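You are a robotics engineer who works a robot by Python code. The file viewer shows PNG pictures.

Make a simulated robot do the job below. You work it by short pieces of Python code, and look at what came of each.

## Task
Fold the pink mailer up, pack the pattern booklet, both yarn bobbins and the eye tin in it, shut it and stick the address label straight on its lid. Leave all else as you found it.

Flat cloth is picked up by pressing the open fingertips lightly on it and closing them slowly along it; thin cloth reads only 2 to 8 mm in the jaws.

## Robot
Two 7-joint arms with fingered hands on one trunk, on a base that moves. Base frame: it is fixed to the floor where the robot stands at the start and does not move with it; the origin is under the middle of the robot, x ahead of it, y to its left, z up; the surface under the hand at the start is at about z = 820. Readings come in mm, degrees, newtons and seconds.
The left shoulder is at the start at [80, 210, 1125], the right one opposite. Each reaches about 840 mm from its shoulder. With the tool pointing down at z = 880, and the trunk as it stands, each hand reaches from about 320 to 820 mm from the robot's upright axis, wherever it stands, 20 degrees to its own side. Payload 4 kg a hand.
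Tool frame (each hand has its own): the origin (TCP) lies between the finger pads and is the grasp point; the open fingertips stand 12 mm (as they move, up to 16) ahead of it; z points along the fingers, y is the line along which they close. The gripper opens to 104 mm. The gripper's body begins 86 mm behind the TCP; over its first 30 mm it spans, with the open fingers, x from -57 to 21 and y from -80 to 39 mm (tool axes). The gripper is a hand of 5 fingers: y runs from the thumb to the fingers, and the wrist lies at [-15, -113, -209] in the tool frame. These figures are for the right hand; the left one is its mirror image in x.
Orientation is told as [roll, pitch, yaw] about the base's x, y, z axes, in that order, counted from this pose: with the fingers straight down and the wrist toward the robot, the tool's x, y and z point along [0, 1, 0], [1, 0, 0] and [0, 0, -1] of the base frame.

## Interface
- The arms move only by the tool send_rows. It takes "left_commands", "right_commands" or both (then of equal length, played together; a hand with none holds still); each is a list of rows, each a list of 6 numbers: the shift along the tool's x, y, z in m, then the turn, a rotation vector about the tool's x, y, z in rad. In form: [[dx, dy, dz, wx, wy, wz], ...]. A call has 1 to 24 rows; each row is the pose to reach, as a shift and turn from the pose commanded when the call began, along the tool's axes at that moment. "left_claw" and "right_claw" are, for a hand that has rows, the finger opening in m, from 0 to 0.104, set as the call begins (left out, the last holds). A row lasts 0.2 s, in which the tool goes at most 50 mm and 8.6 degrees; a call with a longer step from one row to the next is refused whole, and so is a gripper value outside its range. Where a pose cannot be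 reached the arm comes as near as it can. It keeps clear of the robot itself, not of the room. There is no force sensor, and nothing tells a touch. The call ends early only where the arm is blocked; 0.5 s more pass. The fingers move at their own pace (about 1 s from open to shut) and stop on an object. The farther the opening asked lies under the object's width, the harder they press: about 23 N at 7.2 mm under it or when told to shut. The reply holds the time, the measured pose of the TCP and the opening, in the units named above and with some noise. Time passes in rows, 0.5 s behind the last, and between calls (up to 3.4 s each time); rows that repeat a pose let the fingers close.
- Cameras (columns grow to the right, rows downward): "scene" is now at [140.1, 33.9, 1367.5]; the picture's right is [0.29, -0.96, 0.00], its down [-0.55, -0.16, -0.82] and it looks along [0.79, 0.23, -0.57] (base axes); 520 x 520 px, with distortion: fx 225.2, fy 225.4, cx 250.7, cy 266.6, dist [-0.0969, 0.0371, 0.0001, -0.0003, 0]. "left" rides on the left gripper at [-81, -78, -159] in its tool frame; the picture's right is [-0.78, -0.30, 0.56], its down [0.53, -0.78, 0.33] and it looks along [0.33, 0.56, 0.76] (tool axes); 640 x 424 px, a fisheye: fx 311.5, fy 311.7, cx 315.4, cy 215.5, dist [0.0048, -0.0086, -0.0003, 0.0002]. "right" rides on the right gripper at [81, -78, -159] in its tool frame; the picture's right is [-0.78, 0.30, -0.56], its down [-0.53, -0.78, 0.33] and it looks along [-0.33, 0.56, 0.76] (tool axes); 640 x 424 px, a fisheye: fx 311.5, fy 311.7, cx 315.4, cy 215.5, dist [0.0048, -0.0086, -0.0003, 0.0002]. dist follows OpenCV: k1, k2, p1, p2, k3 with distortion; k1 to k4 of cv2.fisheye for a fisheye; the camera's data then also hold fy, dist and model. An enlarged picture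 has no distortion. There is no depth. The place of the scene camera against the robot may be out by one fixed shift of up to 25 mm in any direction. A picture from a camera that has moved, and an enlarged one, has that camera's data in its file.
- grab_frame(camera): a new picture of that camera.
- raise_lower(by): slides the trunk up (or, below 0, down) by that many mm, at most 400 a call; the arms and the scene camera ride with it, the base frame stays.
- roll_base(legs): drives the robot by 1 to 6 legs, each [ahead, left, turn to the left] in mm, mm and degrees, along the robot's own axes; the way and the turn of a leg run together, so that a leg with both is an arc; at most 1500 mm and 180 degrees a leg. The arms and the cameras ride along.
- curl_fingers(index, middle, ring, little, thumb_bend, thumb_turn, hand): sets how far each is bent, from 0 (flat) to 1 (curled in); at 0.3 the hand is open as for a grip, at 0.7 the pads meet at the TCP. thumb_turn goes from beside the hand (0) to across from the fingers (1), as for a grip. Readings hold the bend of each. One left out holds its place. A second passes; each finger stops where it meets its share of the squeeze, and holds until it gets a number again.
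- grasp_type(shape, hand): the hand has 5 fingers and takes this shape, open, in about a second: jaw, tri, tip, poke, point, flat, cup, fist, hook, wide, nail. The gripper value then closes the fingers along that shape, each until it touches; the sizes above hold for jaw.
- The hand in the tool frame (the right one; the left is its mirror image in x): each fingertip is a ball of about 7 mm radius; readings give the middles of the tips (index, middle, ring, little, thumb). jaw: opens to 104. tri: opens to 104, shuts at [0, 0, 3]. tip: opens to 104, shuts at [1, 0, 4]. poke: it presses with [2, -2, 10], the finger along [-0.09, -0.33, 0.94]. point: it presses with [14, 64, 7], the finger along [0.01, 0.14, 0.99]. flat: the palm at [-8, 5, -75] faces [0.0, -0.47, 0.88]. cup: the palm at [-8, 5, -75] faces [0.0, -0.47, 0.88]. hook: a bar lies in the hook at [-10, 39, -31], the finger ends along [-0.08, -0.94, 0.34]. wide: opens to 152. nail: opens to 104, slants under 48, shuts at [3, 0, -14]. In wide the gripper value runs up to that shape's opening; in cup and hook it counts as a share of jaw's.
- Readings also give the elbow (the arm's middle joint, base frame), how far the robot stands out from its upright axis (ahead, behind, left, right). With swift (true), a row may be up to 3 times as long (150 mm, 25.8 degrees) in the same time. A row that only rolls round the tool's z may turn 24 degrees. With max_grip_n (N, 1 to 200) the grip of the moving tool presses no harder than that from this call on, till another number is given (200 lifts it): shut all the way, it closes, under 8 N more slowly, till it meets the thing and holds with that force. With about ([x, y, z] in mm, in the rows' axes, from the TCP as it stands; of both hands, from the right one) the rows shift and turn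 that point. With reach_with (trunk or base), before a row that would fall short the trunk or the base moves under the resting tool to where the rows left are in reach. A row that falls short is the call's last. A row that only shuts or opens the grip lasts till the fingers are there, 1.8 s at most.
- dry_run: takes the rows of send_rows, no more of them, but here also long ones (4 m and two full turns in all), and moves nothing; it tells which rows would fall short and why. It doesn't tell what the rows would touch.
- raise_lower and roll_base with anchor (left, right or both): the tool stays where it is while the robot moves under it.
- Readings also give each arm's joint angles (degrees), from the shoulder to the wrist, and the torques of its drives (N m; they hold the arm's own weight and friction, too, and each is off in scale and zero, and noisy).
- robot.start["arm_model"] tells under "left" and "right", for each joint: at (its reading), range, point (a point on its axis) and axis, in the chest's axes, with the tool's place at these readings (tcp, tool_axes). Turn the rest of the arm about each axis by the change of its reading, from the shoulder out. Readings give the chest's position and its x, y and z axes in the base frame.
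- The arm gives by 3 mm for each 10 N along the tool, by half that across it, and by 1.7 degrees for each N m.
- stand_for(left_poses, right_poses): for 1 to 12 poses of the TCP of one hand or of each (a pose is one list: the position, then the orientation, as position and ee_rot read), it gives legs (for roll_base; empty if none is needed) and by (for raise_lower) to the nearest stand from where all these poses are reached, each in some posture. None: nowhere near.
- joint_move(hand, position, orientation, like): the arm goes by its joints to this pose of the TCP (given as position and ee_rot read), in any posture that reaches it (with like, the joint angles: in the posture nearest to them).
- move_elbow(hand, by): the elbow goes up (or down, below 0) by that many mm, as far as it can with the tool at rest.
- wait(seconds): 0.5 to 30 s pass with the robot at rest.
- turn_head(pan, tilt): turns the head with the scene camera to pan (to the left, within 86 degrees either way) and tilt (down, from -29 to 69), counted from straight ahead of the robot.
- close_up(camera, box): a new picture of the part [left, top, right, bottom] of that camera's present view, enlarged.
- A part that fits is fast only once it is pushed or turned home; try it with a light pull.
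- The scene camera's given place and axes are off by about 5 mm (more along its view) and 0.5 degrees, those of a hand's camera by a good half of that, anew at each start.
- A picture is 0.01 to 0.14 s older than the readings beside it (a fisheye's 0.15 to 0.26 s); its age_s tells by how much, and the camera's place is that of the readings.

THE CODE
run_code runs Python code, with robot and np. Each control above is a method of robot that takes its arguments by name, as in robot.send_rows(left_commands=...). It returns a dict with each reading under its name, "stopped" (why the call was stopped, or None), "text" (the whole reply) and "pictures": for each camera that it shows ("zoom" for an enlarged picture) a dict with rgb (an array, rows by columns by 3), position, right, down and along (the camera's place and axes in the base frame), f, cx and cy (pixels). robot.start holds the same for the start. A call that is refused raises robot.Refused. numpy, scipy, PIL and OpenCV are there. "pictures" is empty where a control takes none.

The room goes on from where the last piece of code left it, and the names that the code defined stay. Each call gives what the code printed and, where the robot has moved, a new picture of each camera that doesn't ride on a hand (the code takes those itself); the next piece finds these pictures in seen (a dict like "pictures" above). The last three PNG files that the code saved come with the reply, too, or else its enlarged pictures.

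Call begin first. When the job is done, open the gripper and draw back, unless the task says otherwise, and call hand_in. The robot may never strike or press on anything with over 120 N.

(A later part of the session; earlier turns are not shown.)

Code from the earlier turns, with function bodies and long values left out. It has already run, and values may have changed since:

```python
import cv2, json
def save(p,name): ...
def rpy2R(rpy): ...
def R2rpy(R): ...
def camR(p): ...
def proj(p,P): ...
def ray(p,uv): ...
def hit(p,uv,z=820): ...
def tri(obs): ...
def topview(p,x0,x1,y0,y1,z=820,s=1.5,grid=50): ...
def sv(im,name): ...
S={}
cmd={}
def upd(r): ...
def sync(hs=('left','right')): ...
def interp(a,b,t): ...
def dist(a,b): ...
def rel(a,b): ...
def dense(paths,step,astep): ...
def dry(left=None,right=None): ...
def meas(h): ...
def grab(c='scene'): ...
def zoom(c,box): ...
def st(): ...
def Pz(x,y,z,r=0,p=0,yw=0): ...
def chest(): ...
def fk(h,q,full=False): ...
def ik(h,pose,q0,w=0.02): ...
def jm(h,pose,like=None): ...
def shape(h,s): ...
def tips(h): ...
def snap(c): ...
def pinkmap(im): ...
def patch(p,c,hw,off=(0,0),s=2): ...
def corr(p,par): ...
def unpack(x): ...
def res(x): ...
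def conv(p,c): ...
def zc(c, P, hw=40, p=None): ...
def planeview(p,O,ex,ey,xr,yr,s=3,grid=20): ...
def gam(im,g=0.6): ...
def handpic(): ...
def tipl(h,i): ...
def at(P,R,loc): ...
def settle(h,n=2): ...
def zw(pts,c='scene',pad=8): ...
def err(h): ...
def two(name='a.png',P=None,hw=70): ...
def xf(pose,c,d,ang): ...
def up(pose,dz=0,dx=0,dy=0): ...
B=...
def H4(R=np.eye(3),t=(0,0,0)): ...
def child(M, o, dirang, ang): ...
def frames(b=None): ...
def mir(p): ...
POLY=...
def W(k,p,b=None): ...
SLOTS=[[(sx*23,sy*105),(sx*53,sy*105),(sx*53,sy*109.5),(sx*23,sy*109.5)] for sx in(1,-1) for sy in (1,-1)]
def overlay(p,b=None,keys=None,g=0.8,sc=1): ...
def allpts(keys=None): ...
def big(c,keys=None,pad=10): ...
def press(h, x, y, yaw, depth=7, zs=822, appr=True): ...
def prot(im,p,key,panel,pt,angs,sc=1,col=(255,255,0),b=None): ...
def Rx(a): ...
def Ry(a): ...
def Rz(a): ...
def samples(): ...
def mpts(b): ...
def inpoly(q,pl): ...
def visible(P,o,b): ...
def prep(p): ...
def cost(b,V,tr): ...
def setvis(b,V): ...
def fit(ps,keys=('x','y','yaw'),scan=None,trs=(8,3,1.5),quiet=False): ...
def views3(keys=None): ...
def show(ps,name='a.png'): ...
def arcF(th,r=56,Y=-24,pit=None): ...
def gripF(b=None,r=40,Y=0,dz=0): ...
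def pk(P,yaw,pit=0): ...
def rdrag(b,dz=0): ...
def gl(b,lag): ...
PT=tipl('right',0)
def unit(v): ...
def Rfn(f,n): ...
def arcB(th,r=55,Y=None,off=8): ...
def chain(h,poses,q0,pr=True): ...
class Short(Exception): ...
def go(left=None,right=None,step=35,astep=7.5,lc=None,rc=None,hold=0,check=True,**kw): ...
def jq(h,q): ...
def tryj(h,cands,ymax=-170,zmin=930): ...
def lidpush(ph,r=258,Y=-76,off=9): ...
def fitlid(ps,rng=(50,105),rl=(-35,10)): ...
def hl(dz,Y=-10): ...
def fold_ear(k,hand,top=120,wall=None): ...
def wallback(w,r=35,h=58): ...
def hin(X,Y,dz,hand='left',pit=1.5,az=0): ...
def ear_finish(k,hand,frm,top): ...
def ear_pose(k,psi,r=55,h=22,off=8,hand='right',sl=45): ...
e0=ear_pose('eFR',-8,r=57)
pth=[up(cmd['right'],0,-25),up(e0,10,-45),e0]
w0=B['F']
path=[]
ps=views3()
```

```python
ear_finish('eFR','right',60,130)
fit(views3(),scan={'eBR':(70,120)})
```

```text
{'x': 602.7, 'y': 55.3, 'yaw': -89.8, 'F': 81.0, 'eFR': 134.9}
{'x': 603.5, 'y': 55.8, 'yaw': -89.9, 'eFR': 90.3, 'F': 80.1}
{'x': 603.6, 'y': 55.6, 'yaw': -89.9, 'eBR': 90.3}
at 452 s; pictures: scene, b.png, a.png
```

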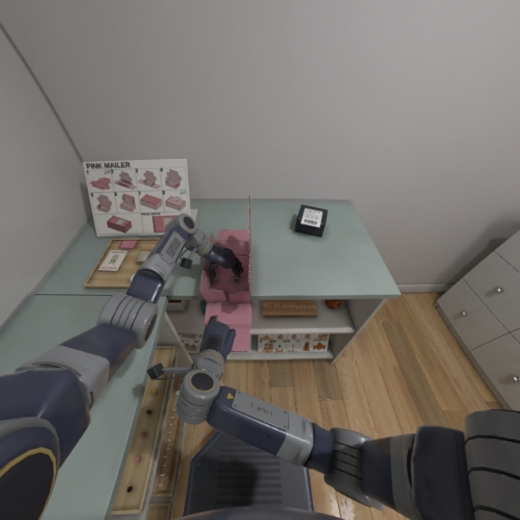

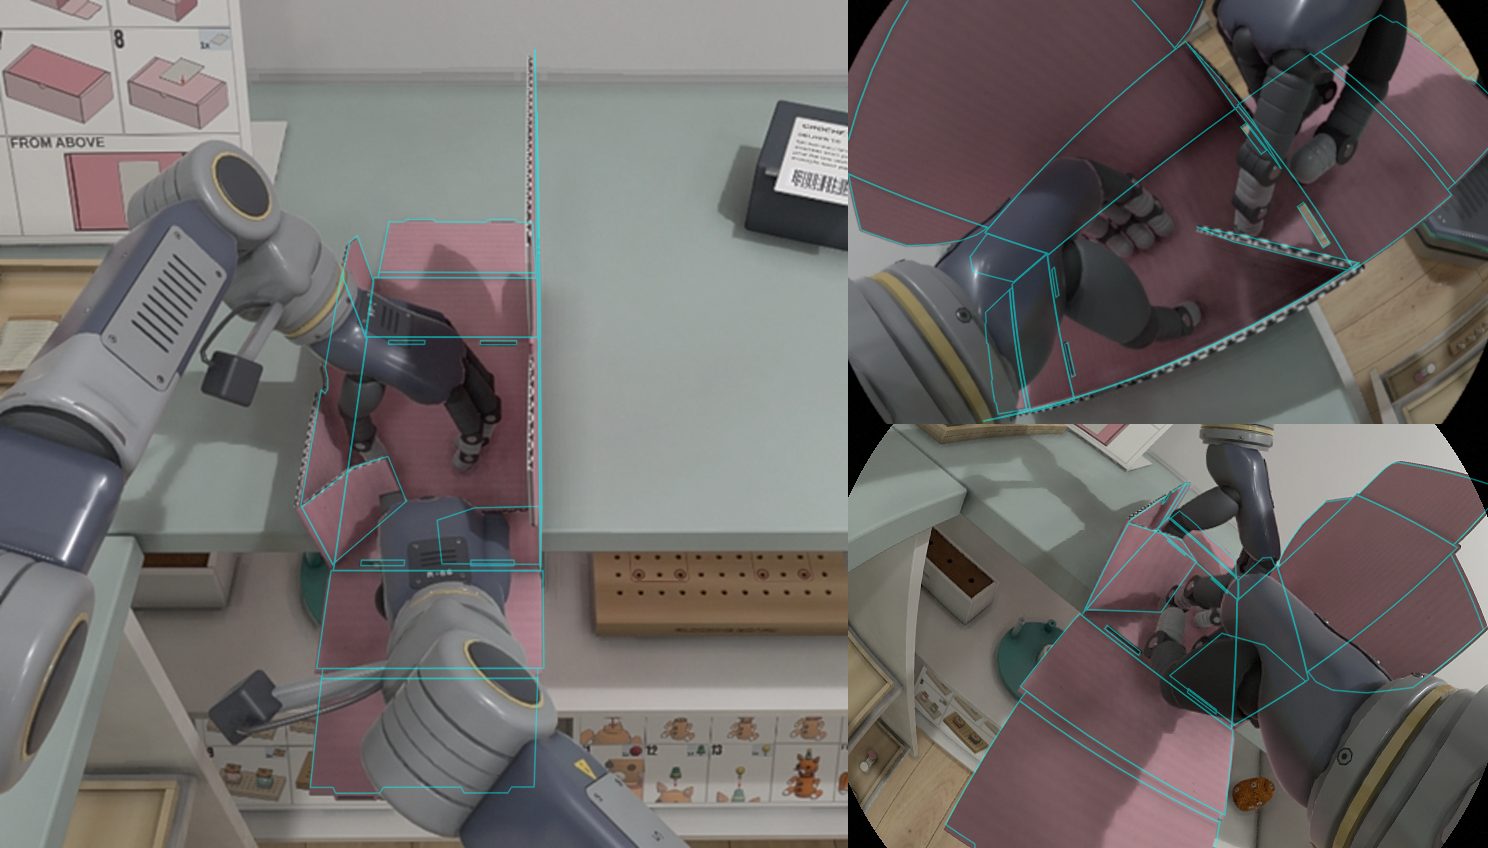

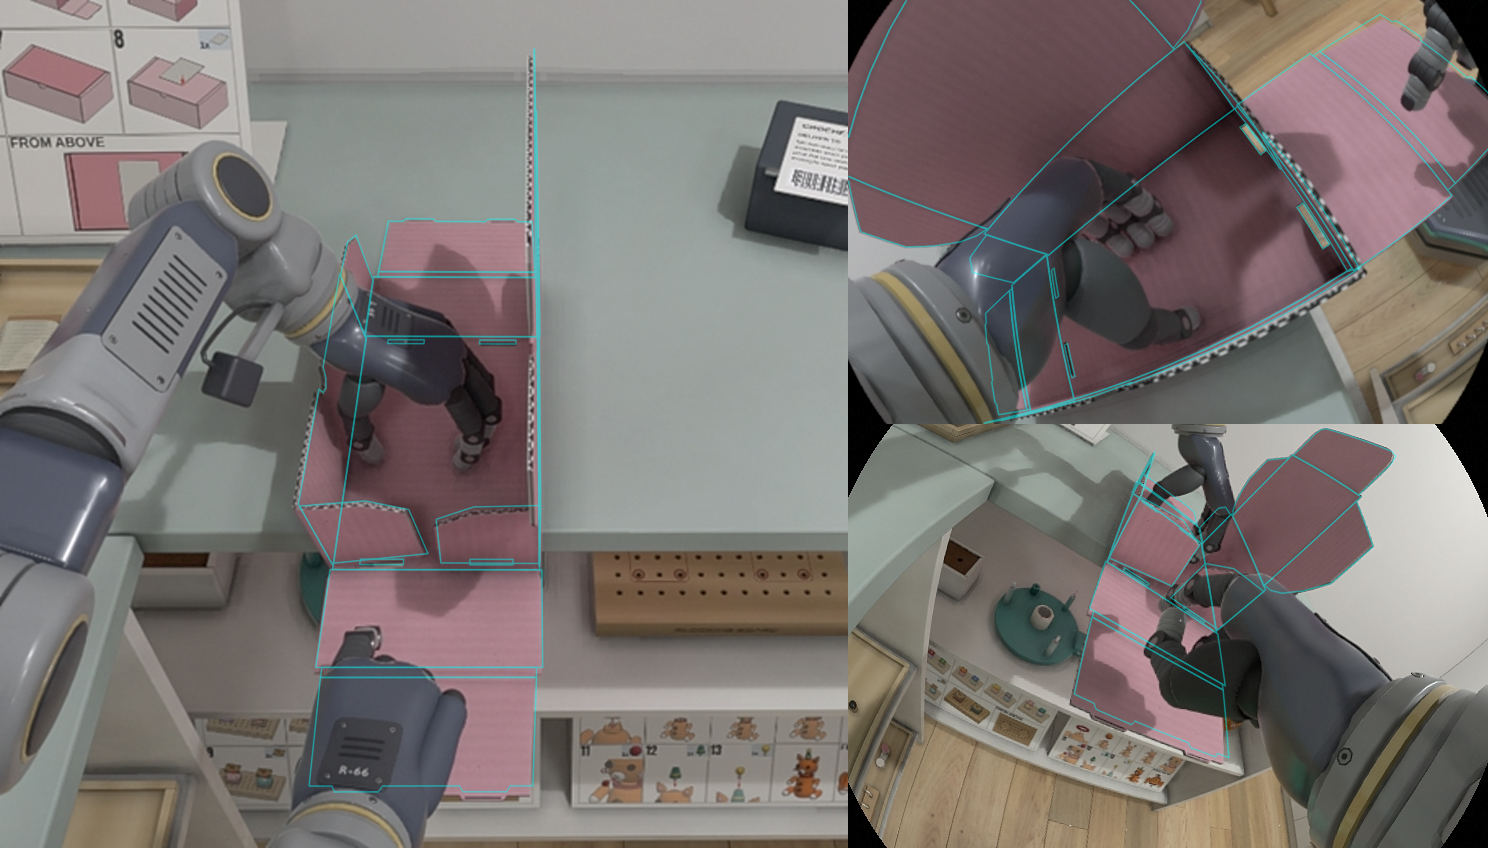

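```python
fit(views3(),scan={'lid':(-8,8),'dR':(-8,8)})
def flapback(w):
    b={**B,'Bk':w}; P=W('dR',(44,88,9),b)
    a=np.radians(30); f=Rz(B['yaw'])@np.array([np.sin(a)*np.cos(0.5),np.cos(a)*np.cos(0.5),-np.sin(0.5)])
    return at(P,Rfn(f,(0,0,1)),PT)
print(W('dR',(44,88,9)))
pth=[up(cmd['right'],30,-10,-20),up(flapback(98),0,-45),flapback(96)]
print(dry(right=pth+[flapback(74)]))
go(right=pth,step=25)
go(right=[flapback(w) for w in np.arange(94,73,-4)],step=10,hold=1)
ps1=views3()
go(right=[flapback(95),up(flapback(95),0,-60),up(flapback(95),0,-60,-150)],step=20,hold=1)
ps=views3()
fit(ps1,scan={'Bk':(68,92),'lid':(-10,6)}); fit(ps,scan={'Bk':(76,95),'lid':(-10,6),'sR':(-10,5)}); show(ps)
```

```text
{'x': 603.6, 'y': 55.5, 'yaw': -90.1, 'lid': 2.4, 'dR': -2.2}
[456.62394996  -4.58246473 982.12297093]
every row is in reach
right fingertips at the last pose, as now bent (base frame): [[460.0, 16.0, 983.0], [369.0, 27.0, 990.0], [358.0, 15.0, 994.0], [351.0, 5.0, 997.0], [423.0, 35.0, 987.0]]
{'x': 602.2, 'y': 55.1, 'yaw': -90.2, 'Bk': 76.5, 'lid': -0.7}
{'x': 602.5, 'y': 54.8, 'yaw': -90.4, 'Bk': 92.4, 'lid': -1.9, 'sR': -1.3}
at 460 s; pictures: scene, a.png
```

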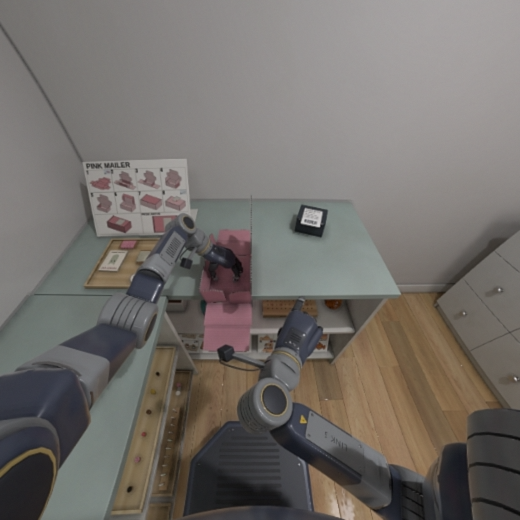

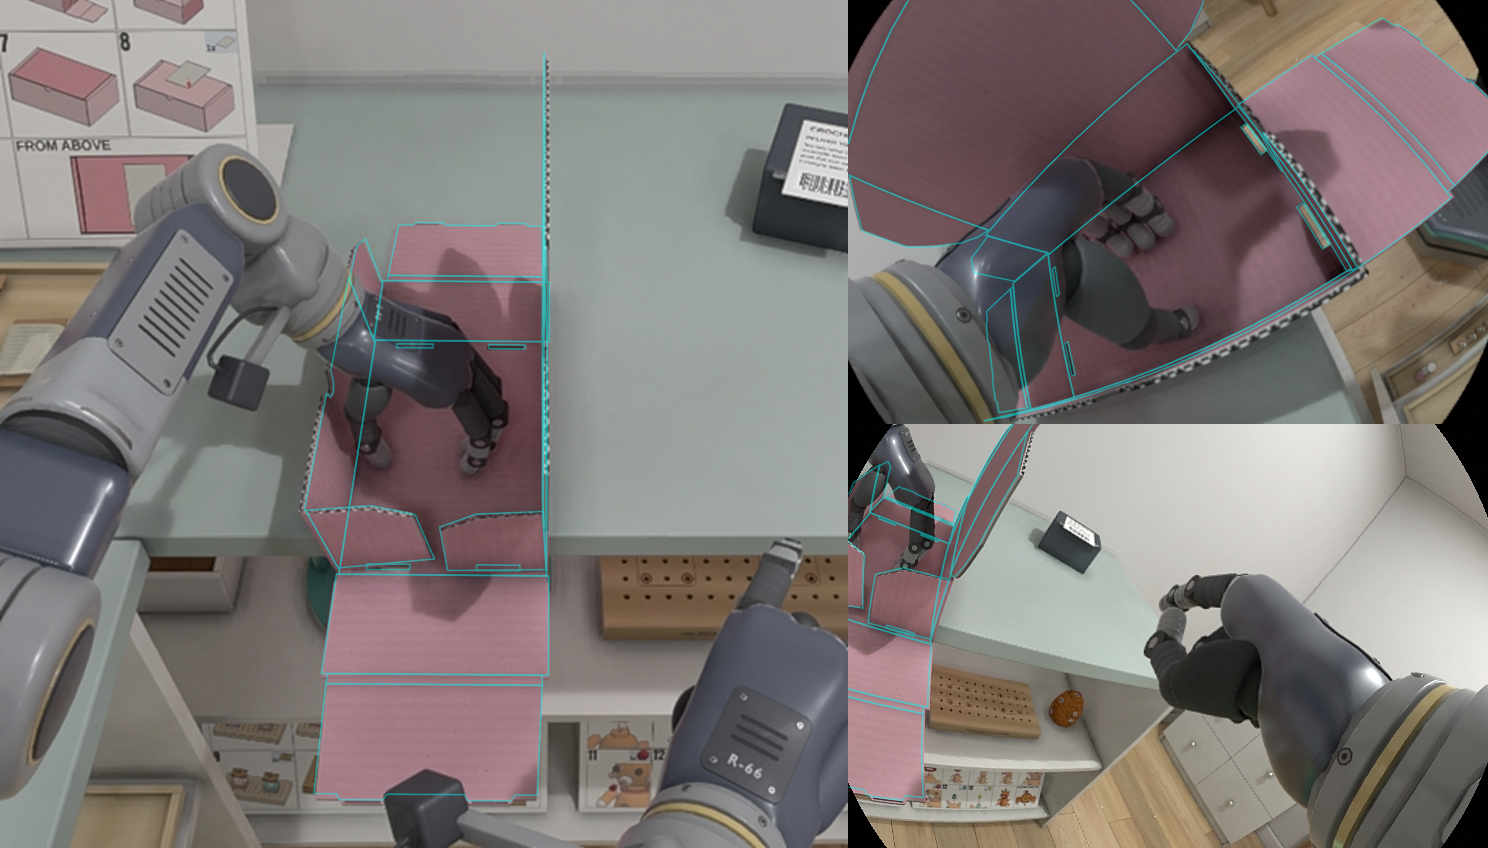

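```python
B.update(lid=0,dR=0,Bk=91)
go(right=[up(flapback(96),0,-55),flapback(96)],step=25)
go(right=[flapback(w) for w in np.arange(94,64,-4)],step=10,hold=4)
ps1=views3()
go(right=[flapback(w) for w in np.arange(70,96,4)],step=8)
go(right=[up(flapback(95),0,-60),up(flapback(95),0,-60,-150)],step=20,hold=1)
ps=views3()
fit(ps1,scan={'Bk':(60,92),'lid':(-10,6)}); fit(ps,scan={'Bk':(76,95),'lid':(-10,6)}); show(ps)
```

```text
{'x': 600.3, 'y': 55.0, 'yaw': -90.1, 'Bk': 68.8, 'lid': -1.3}
{'x': 600.3, 'y': 55.1, 'yaw': -90.1, 'Bk': 82.2, 'lid': -1.1}
at 473 s; pictures: scene, a.png
```

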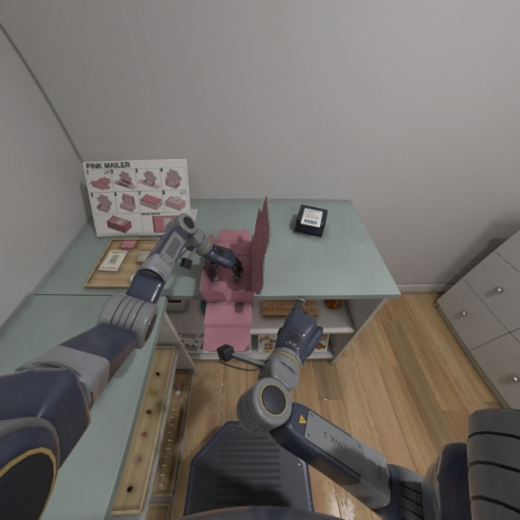

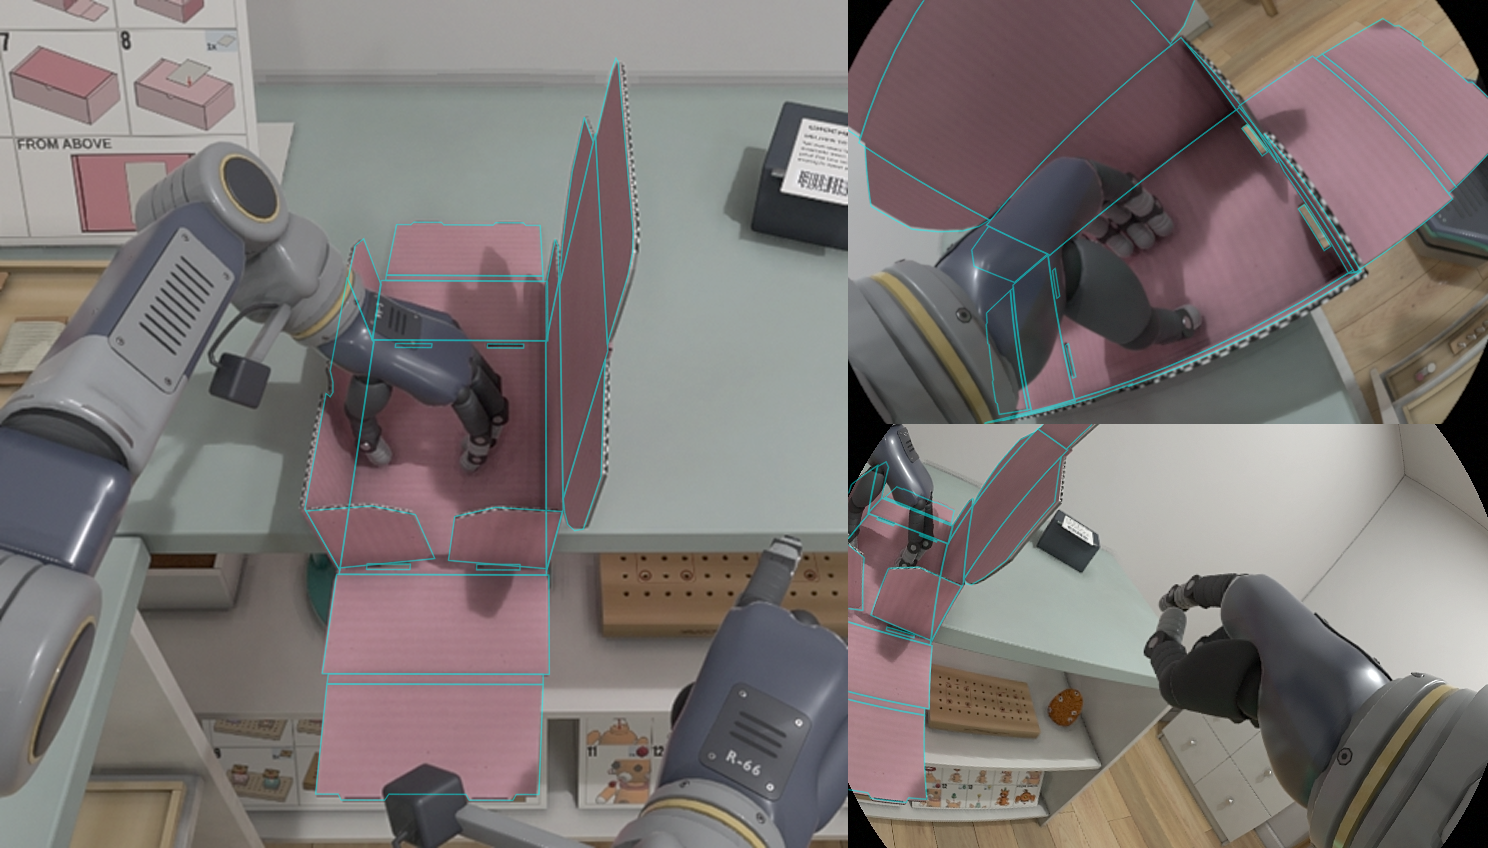

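```python
go(left=up(meas('left'),-2),step=8); go(left=up(cmd['left'],110),step=18)
go(left=up(cmd['left'],30,-20,190),right=up(cmd['right'],20,0,-100))
r=upd(robot.roll_base(legs=[[0,-15,0],[0,0,-18],[20,0,0]])); print(r['stopped'],S['robot x, y, heading']); upd(robot.wait(seconds=1)); sync()
upd(robot.turn_head(pan=20,tilt=48)); st()
shape('right','nail'); go(rc=46,hold=2); TN=tipl('right',4)
ps=views3(); fit(ps,scan={'Bk':(76,95),'F':(72,92)}); show(ps)
def stubS(th,side='R',r=None,off=8):
    b={**B,'s'+side:th,'a'+side:0,'b'+side:0}; sg=1 if side=='R' else -1
    r=np.interp(th,[0,40],[139,133]) if r is None else r
    R=Rz(B['yaw']+sg*(90+np.interp(th,[0,70],[35,0])))@rpy2R([0,np.interp(th,[0,90],[-25,-15]),0])
    return at(W('s'+side,(r,0,-off),b),R,TN*[sg,1,1])
print(dry(left=[hin(-10,50,120),hin(-10,50,-13)]))
print(dry(right=[up(stubS(0),80,-30,-120),up(stubS(0),-4,-30,-20)]+[stubS(t) for t in (0,30,60,90)]))
```

```text
None [2.2, -39.6, -10.0]
left [633.7  54.7 971.4] [ 4.000e-01 -1.000e-01 -1.082e+02] w 49.7 jaw err [0.  0.  0.1] 0.0 q [28, 64, -21, 43, 58, -109, -92] elb [ 398.  193. 1084.]
right [ 282.  -350.8  968.9] [ -0.1 -34.6 -48. ] w 0.0 point err [0.  0.  0.1] 0.0 q [-50, -27, 4, 133, -67, -83, 71] elb [-120. -342.  975.]
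{'x': 601.9, 'y': 55.0, 'yaw': -90.1, 'Bk': 82.2, 'F': 80.7}
every row is in reach
left fingertips at the last pose, as now bent (base frame): [[636.0, 121.0, 815.0], [653.0, 124.0, 815.0], [669.0, 125.0, 819.0], [684.0, 125.0, 831.0], [633.0, 187.0, 818.0]]
every row is in reach
right fingertips at the last pose, as now bent (base frame): [[526.0, 129.0, 970.0], [487.0, 113.0, 993.0], [484.0, 97.0, 1000.0], [483.0, 84.0, 1006.0], [469.0, 121.0, 955.0]]
at 486 s; pictures: scene, a.png
```

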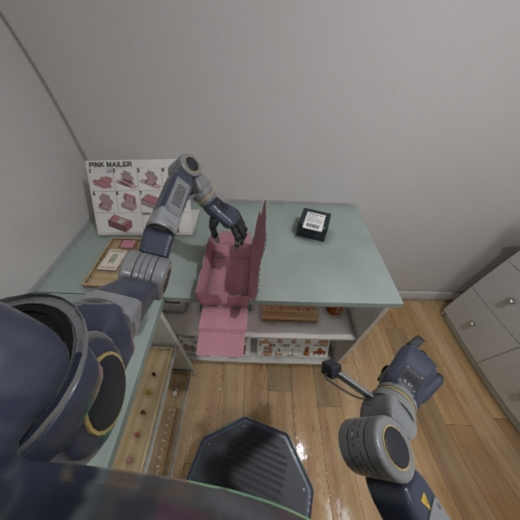

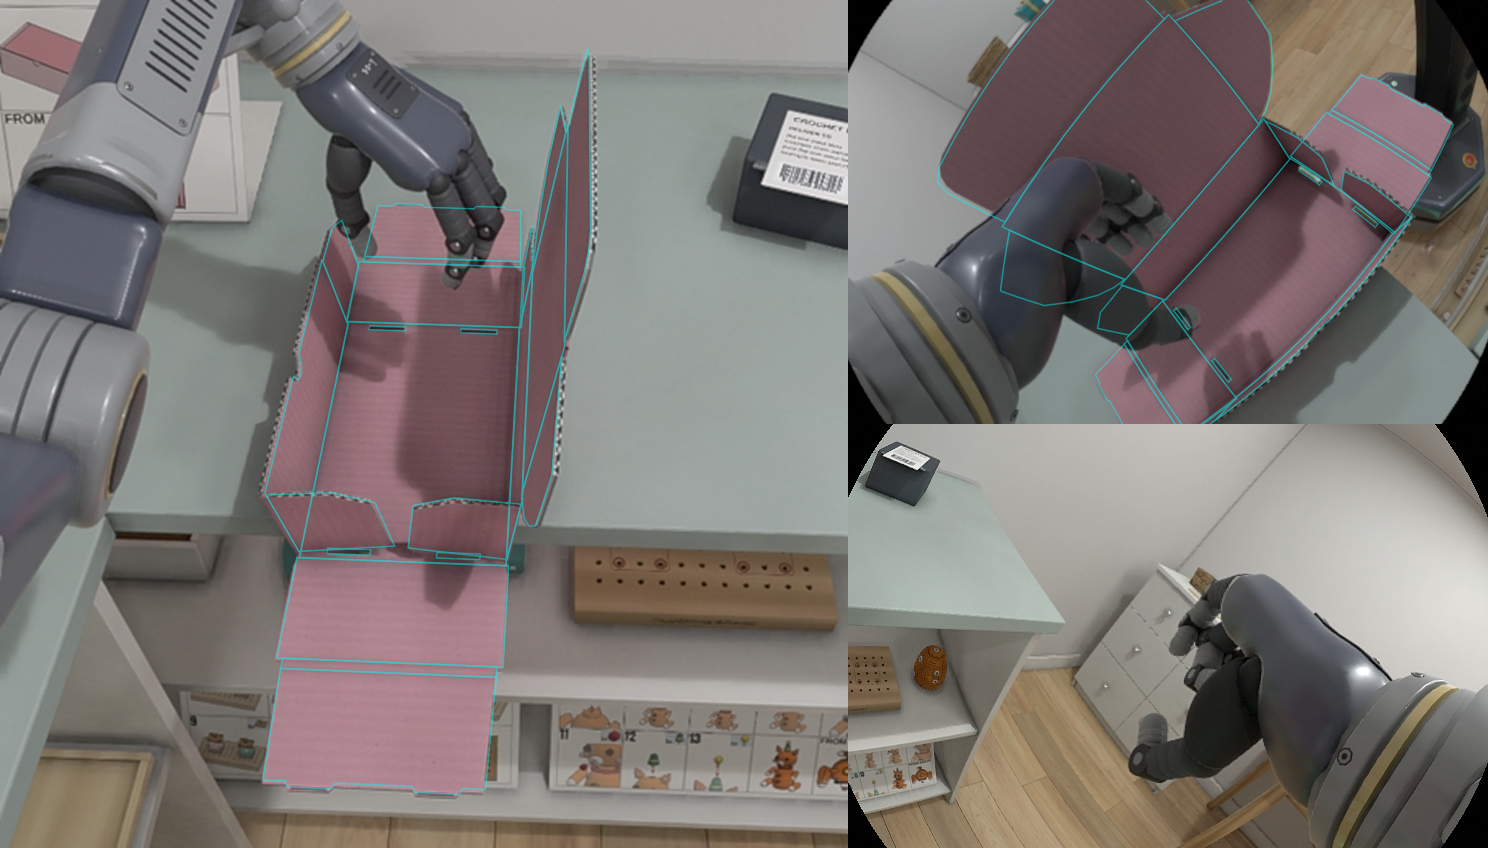

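```python
go(left=[hin(-10,50,120),hin(-10,50,8)],step=18,hold=1); go(left=hin(-10,50,-13),step=5,hold=1); print(err('left'))
go(right=[up(stubS(0),80,-30,-120),up(stubS(0),30,-35,-20),up(stubS(0),-7,-32,-10)],step=30,hold=1)
go(right=up(stubS(0),-7),step=10,hold=1); st(); print(tips('right')[4],W('sR',(139,0,-15)))
sv(gam(zc('right',tips('right')[4],110)['rgb']),'c.png')
go(right=[stubS(t) for t in np.arange(0,46,5)],step=14,hold=1); st()
B['sR']=45
ps=views3(); fit(ps,scan={'sR':(25,60),'aR':(-6,20)}); show(ps)
```

```text
[ 1.95698562 -1.8905557  13.5       ]
left [654.1  62.7 833.9] [  0.9   0.1 -90. ] w 50.8 jaw err [ 2.2 -2.2 12.9] 1.7 q [28, 54, -19, 34, 53, -86, -92] elb [ 367.  184. 1044.]
right [377.   73.3 807. ] [  0.1 -25.1  34.6] w 46.2 nail err [-0.5  0.2  1.8] 0.3 q [-83, 5, 23, 84, -17, -28, 16] elb [   8. -249.  932.]
[346.45798583  55.42225271 806.92268237] [349.73385718  55.22035535 802.91483355]
left [655.2  63.7 835.1] [  0.8   0.  -89.9] w 50.9 jaw err [ 3.4 -1.2 14.1] 1.7 q [28, 54, -19, 34, 53, -86, -92] elb [ 367.  184. 1044.]
right [423.1  60.7 907.3] [ -0.1 -20.3  12.6] w 46.2 nail err [ 1.8 -0.2  1.6] 0.3 q [-87, 22, 28, 89, -38, -57, 31] elb [  38. -169.  949.]
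{'x': 602.9, 'y': 55.6, 'yaw': -90.5, 'sR': 41.2, 'aR': 5.9}
at 498 s; pictures: scene, c.png, a.png
```

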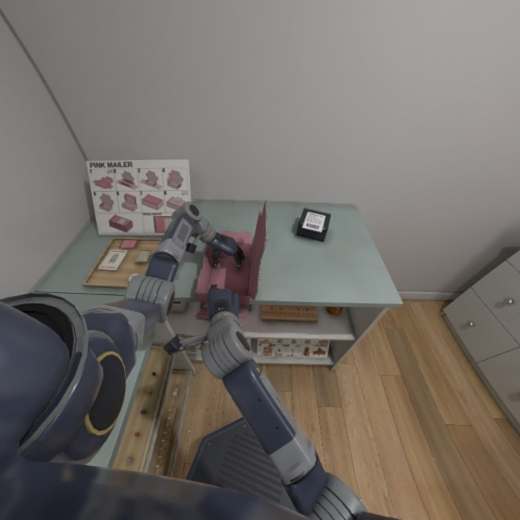

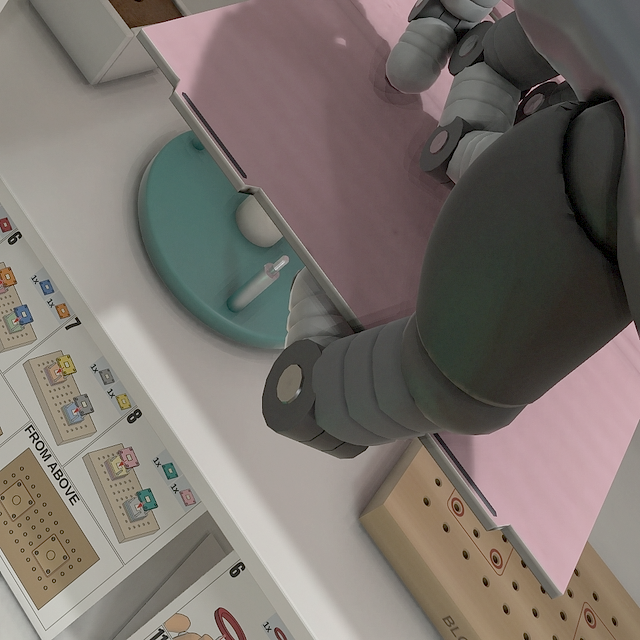

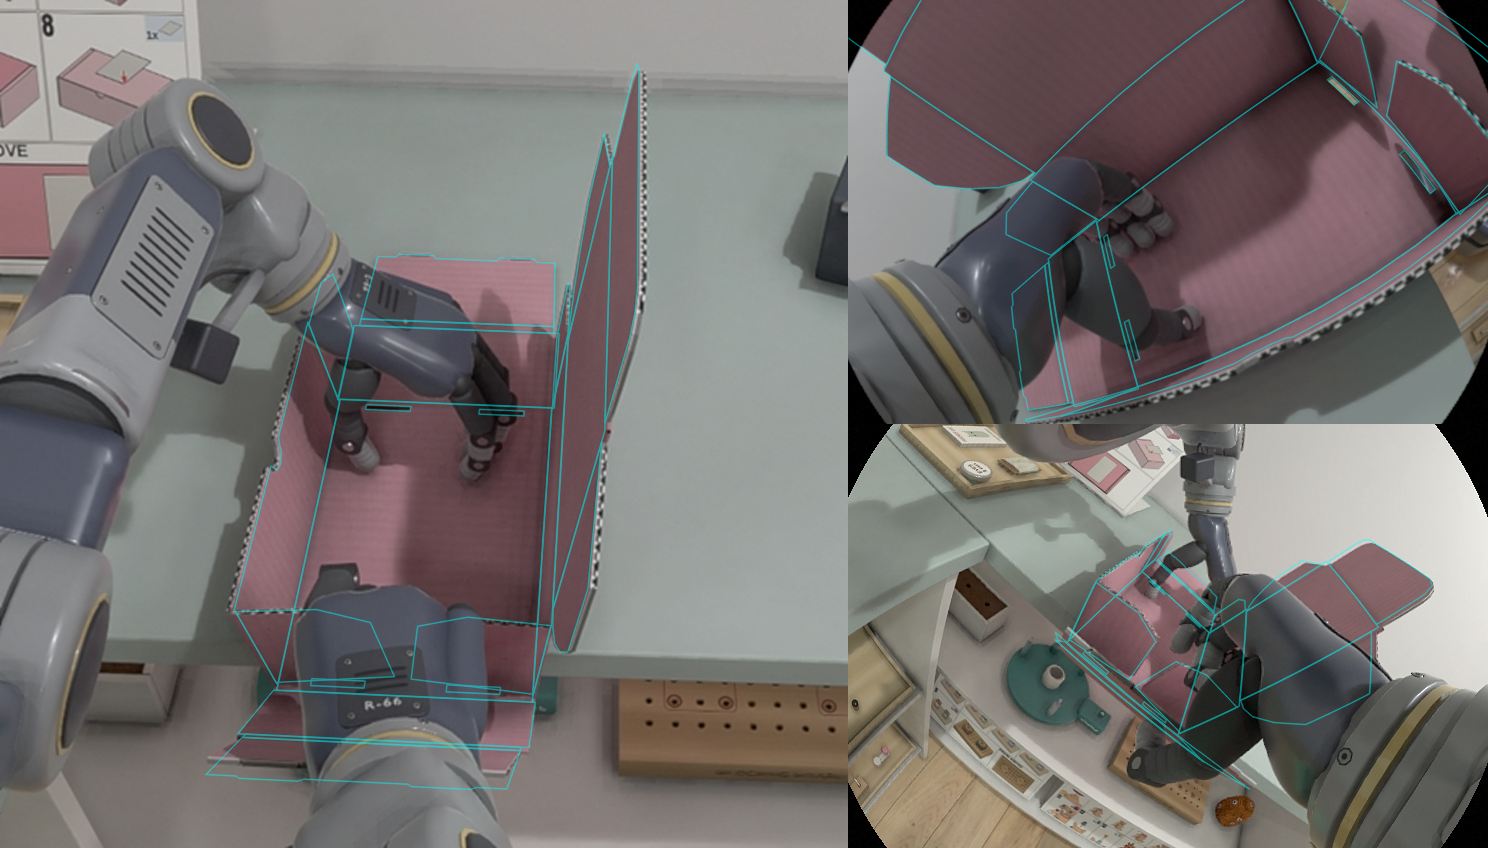

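```python
def fitside(ps,side,rs,rp,st_=4):
    V=[prep(p) for p in ps]; best=[]
    for a in np.arange(rs[0],rs[1]+.1,st_*.75):
        for l in np.arange(rp[0],rp[1]+.1,st_*1.5):
            bb={**B,'s'+side:a,'a'+side:l/2,'b'+side:l/2}; setvis(bb,V); best.append((cost(bb,V,3),a,l))
    _,a,l=min(best); B.update({'s'+side:a,'a'+side:l/2,'b'+side:l/2})
    fit(ps,keys=('x','y','yaw','s'+side,'a'+side,'b'+side),trs=(2.5,1.5))
fitside(ps,'R',(24,54),(-6,42))
go(right=[stubS(t) for t in np.arange(50,91,5)],step=12,hold=1); st()
ps=views3(); fitside(ps,'R',(66,93),(-6,54)); show(ps)
```

```text
{'x': 602.9, 'y': 55.6, 'yaw': -90.5, 'sR': 39.3, 'aR': 47.1, 'bR': -40.6}
left [655.6  62.8 835.9] [  0.7   0.2 -90. ] w 50.4 jaw err [ 3.7 -2.1 14.9] 1.5 q [28, 54, -19, 34, 52, -86, -92] elb [ 366.  185. 1041.]
right [515.6  54.9 947.6] [ -0.2 -15.2  -0.6] w 45.9 nail err [ 1.5 -0.2  0.2] 0.3 q [-77, 44, 30, 70, -48, -63, 32] elb [ 101.  -88. 1009.]
{'x': 602.3, 'y': 55.6, 'yaw': -90.5, 'sR': 83.6, 'aR': 8.2, 'bR': 7.2}
at 501 s; pictures: scene, a.png
```

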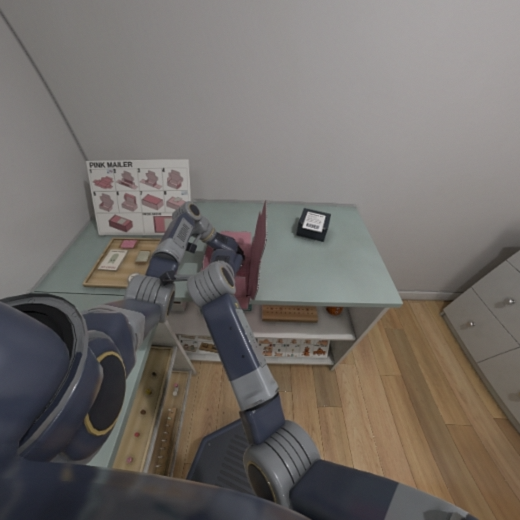

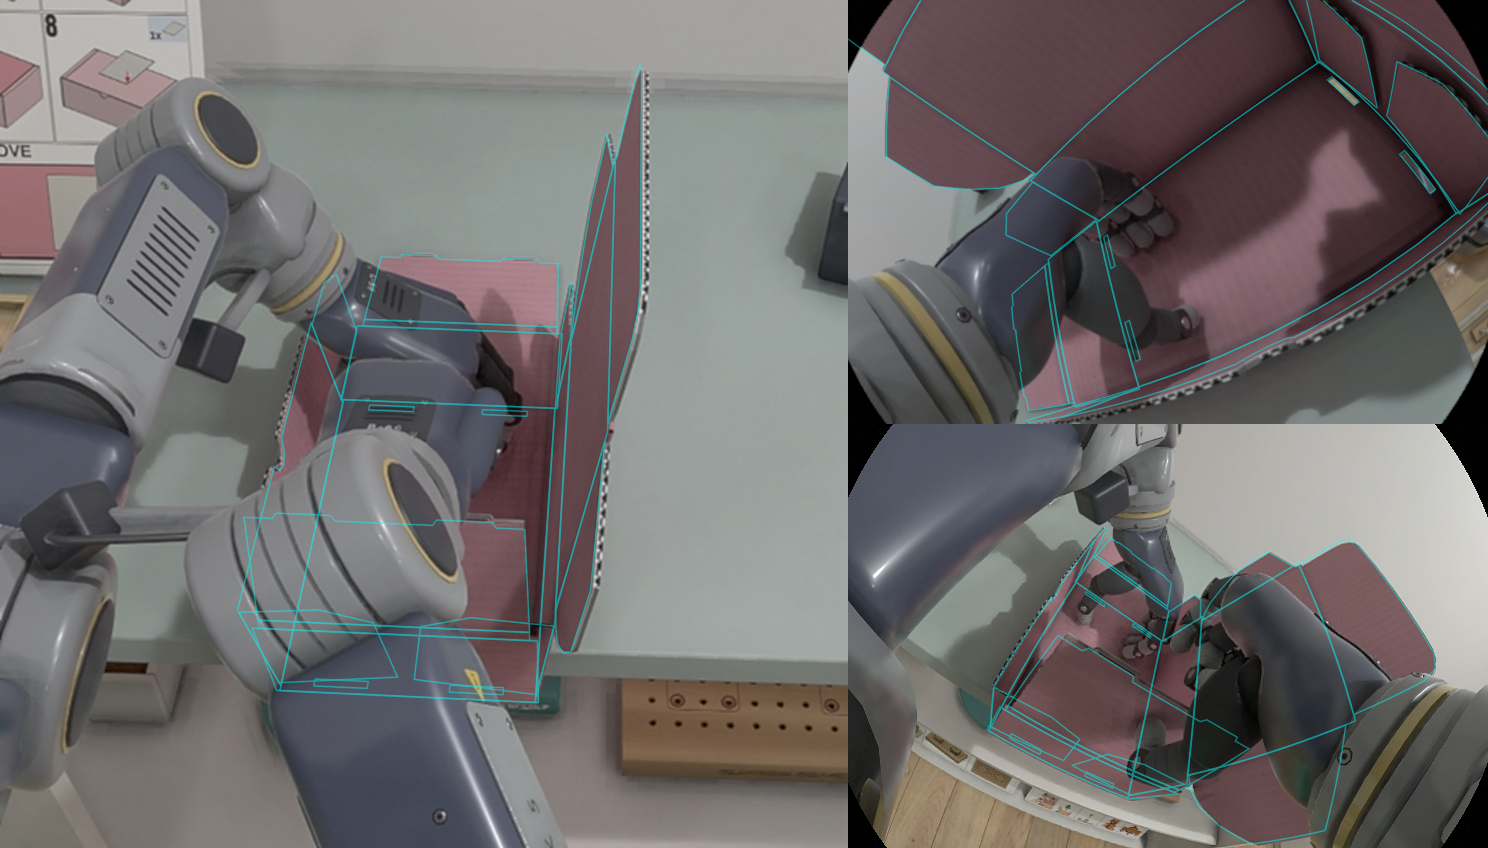

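```python
r=upd(robot.move_elbow(hand='left',by=70)); print(r['stopped']); st()
def stubR(ph,side='R',r=54,off=8,pit=-15):
    b={**B,'s'+side:90,'a'+side:ph/2,'b'+side:ph/2}; sg=1 if side=='R' else -1
    R=Rz(B['yaw']+sg*90)@rpy2R([0,pit,0])
    return at(W('b'+side,(r,0,-off),b),R,TN*[sg,1,1])
print(dry(right=[stubR(t) for t in (10,30,60)]))
```

```text
None
left [655.   63.8 835.1] [  0.4   0.  -90. ] w 48.5 jaw err [ 3.2 -1.2 14.1] 1.6 q [40, 67, -83, 34, 110, -70, -89] elb [ 389.  261. 1115.]
right [515.2  55.  947.7] [ -0.2 -15.2  -0.6] w 45.6 nail err [ 1.1 -0.   0.3] 0.3 q [-77, 44, 30, 70, -48, -63, 32] elb [ 101.  -88. 1009.]
every row is in reach
right fingertips at the last pose, as now bent (base frame): [[580.0, 137.0, 950.0], [541.0, 122.0, 973.0], [537.0, 105.0, 981.0], [536.0, 93.0, 987.0], [522.0, 130.0, 935.0]]
at 503 s; pictures: scene
```

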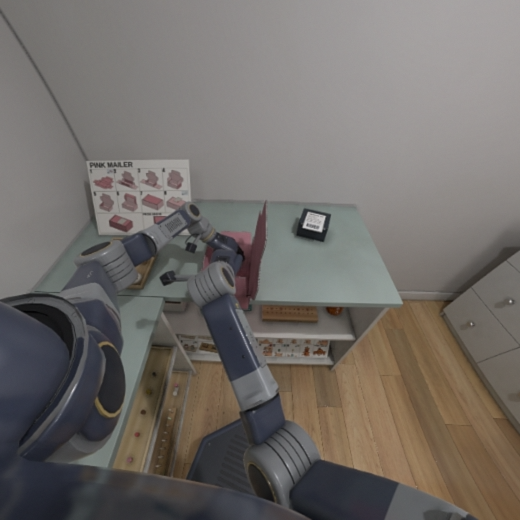

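```python
go(right=[stubR(t) for t in np.arange(8,57,6)],step=8,hold=1); st()
ps=views3(); fitside(ps,'R',(80,101),(18,72)); show(ps)
```

```text
left [655.4  63.9 834.7] [  0.5  -0.2 -89.9] w 49.9 jaw err [ 3.5 -1.  13.7] 1.8 q [40, 67, -83, 34, 110, -70, -89] elb [ 388.  262. 1117.]
right [566.7  54.9 930.9] [ -0.2 -15.2  -0.6] w 45.7 nail err [ 1.7  0.3 -0. ] 0.3 q [-69, 50, 29, 56, -49, -55, 34] elb [ 140.  -84. 1027.]
{'x': 601.5, 'y': 55.3, 'yaw': -90.6, 'sR': 92.0, 'aR': 21.7, 'bR': 16.3}
at 505 s; pictures: scene, a.png
```

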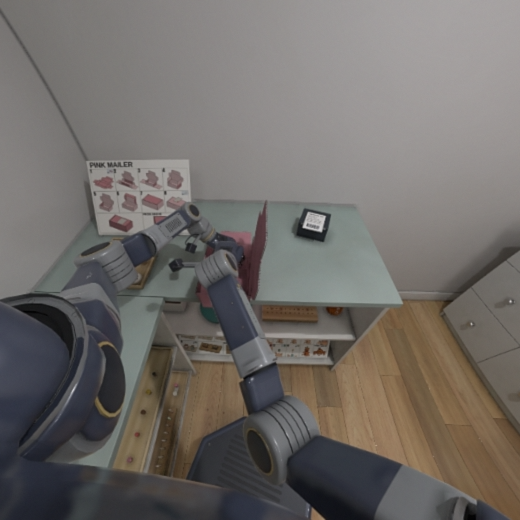

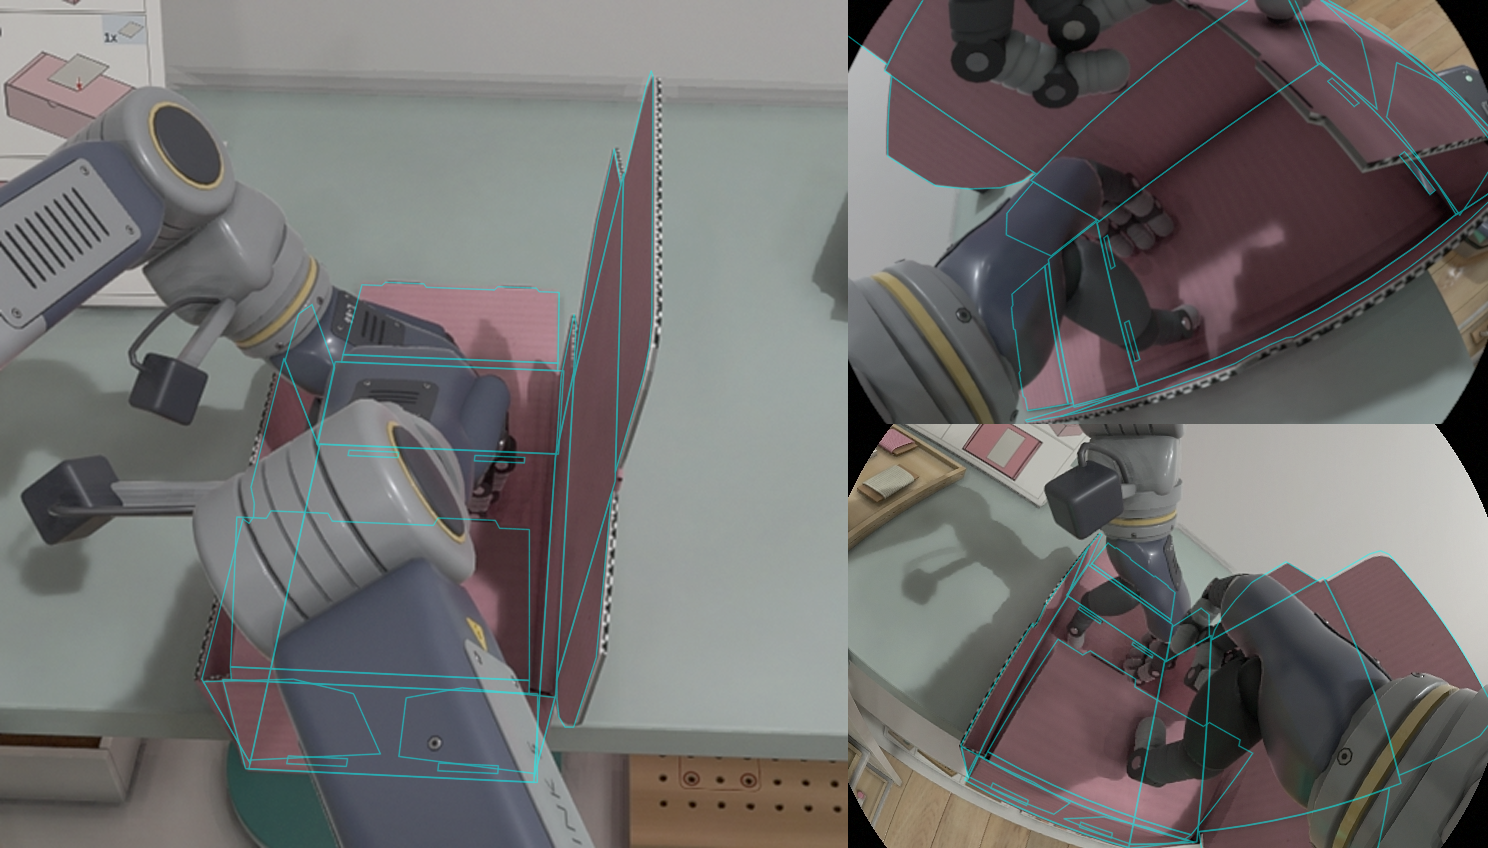

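```python
def overlay(p,b=None,keys=None,g=0.7,sc=1):
    im=gam(p['rgb'],g).copy()
    if sc!=1: im=cv2.resize(im,None,fx=sc,fy=sc,interpolation=cv2.INTER_CUBIC)
    ov=im.copy(); b=b or B
    L=[(k,POLY[k]) for k in (keys or POLY)]+[('base',s_) for s_ in SLOTS]
    for k,pl in L:
        P=W(k,pl,b); P=np.vstack([P,P[:1]])
        PP=np.concatenate([np.linspace(P[i],P[i+1],14) for i in range(len(P)-1)])
        ok=(((PP-p['position'])@p['along'])>10)&visible(PP,np.array(p['position']),b)
        uv=np.round(np.clip((proj(p,PP)+0.5)*sc-0.5,-5000,5000)*16).astype(np.int32)
        for i in range(len(PP)-1):
            if ok[i] and ok[i+1]: cv2.line(ov,tuple(uv[i].tolist()),tuple(uv[i+1].tolist()),(0,255,255),1,cv2.LINE_AA,4)
    return cv2.addWeighted(im,0.5,ov,0.5,0)
V=[prep(p) for p in ps]
for l in range(30,80,3):
    bb={**B,'sR':91,'aR':l/2,'bR':l/2}; setvis(bb,V); print(l,[round(cost(bb,[v],2.5)) for v in V],end='; ')
B.update(sR=91,aR=30,bR=30); show(ps)
```

```text
30 [-217, -166, -150]; 33 [-217, -167, -152]; 36 [-218, -166, -155]; 39 [-219, -173, -155]; 42 [-219, -161, -157]; 45 [-220, -157, -159]; 48 [-220, -159, -160]; 51 [-220, -160, -160]; 54 [-220, -166, -160]; 57 [-220, -171, -159]; 60 [-219, -172, -156]; 63 [-219, -163, -155]; 66 [-218, -156, -154]; 69 [-218, -153, -154]; 72 [-217, -150, -153]; 75 [-217, -148, -154]; 78 [-217, -154, -155];
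at 505 s; pictures: a.png
```

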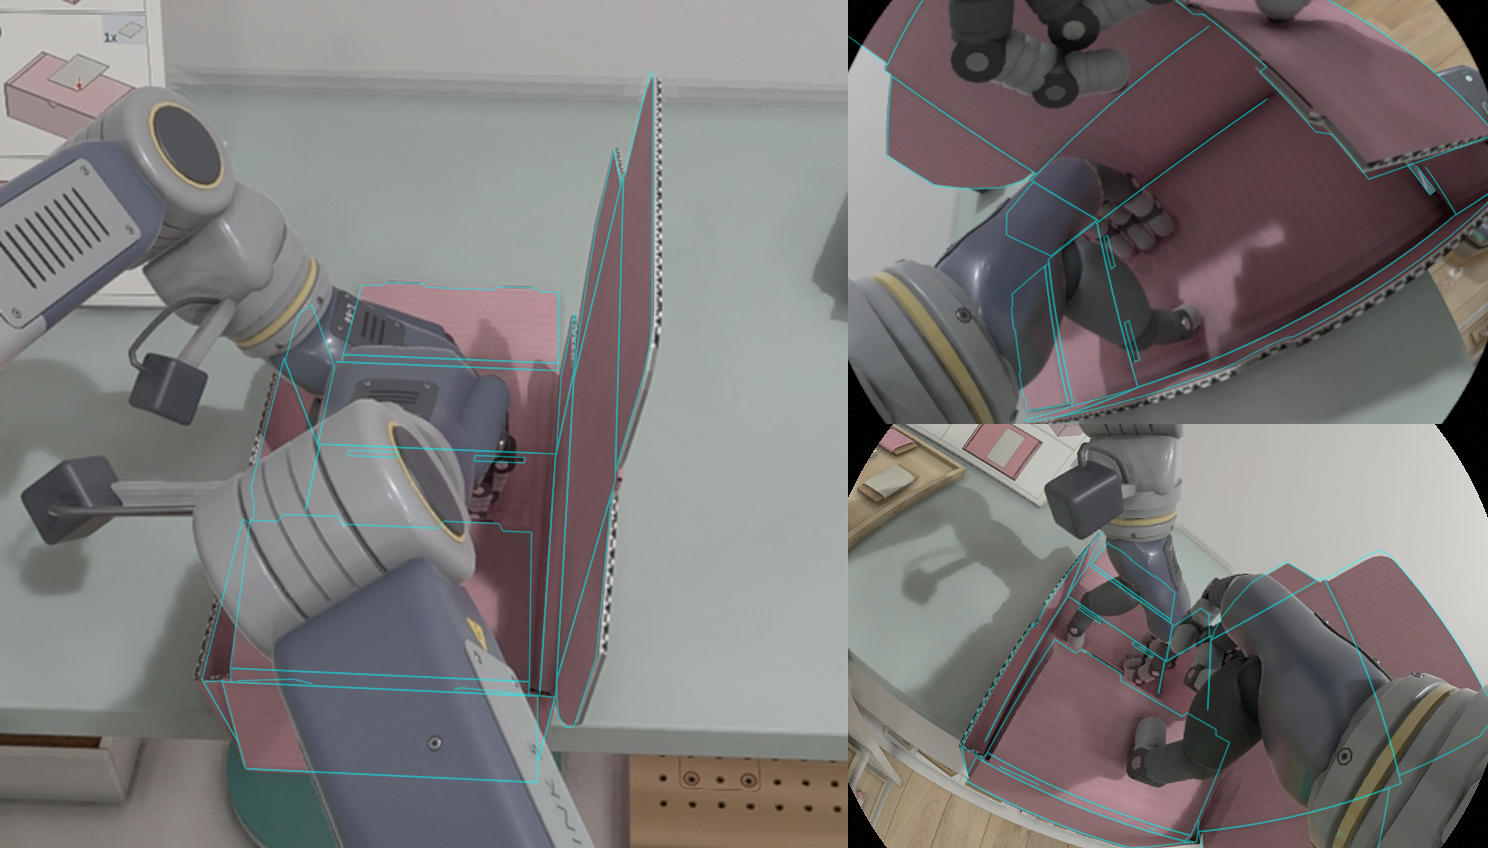

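```python
go(right=[stubR(t) for t in (45,30,15)]+[stubS(t) for t in (88,80,72,64)]+[stubS(60,r=145),stubS(58,r=180),up(stubS(58,r=180),10,-30,-110)],step=16,hold=1)
shape('right','jaw'); go(rc=60,hold=2); print(S['right_fingertips'])
ps=views3(); fitside(ps,'R',(36,75),(0,54)); show(ps)
```

```text
[[6.2, 35.7, 3.6], [-10.8, 38.4, 4.4], [-26.6, 38.2, -0.6], [-41.9, 35.6, -11.2], [-0.4, -37.8, 3.3]]
{'x': 605.0, 'y': 48.8, 'yaw': -87.5, 'sR': 57.1, 'aR': 2.0, 'bR': -0.6}
at 514 s; pictures: scene, a.png
```

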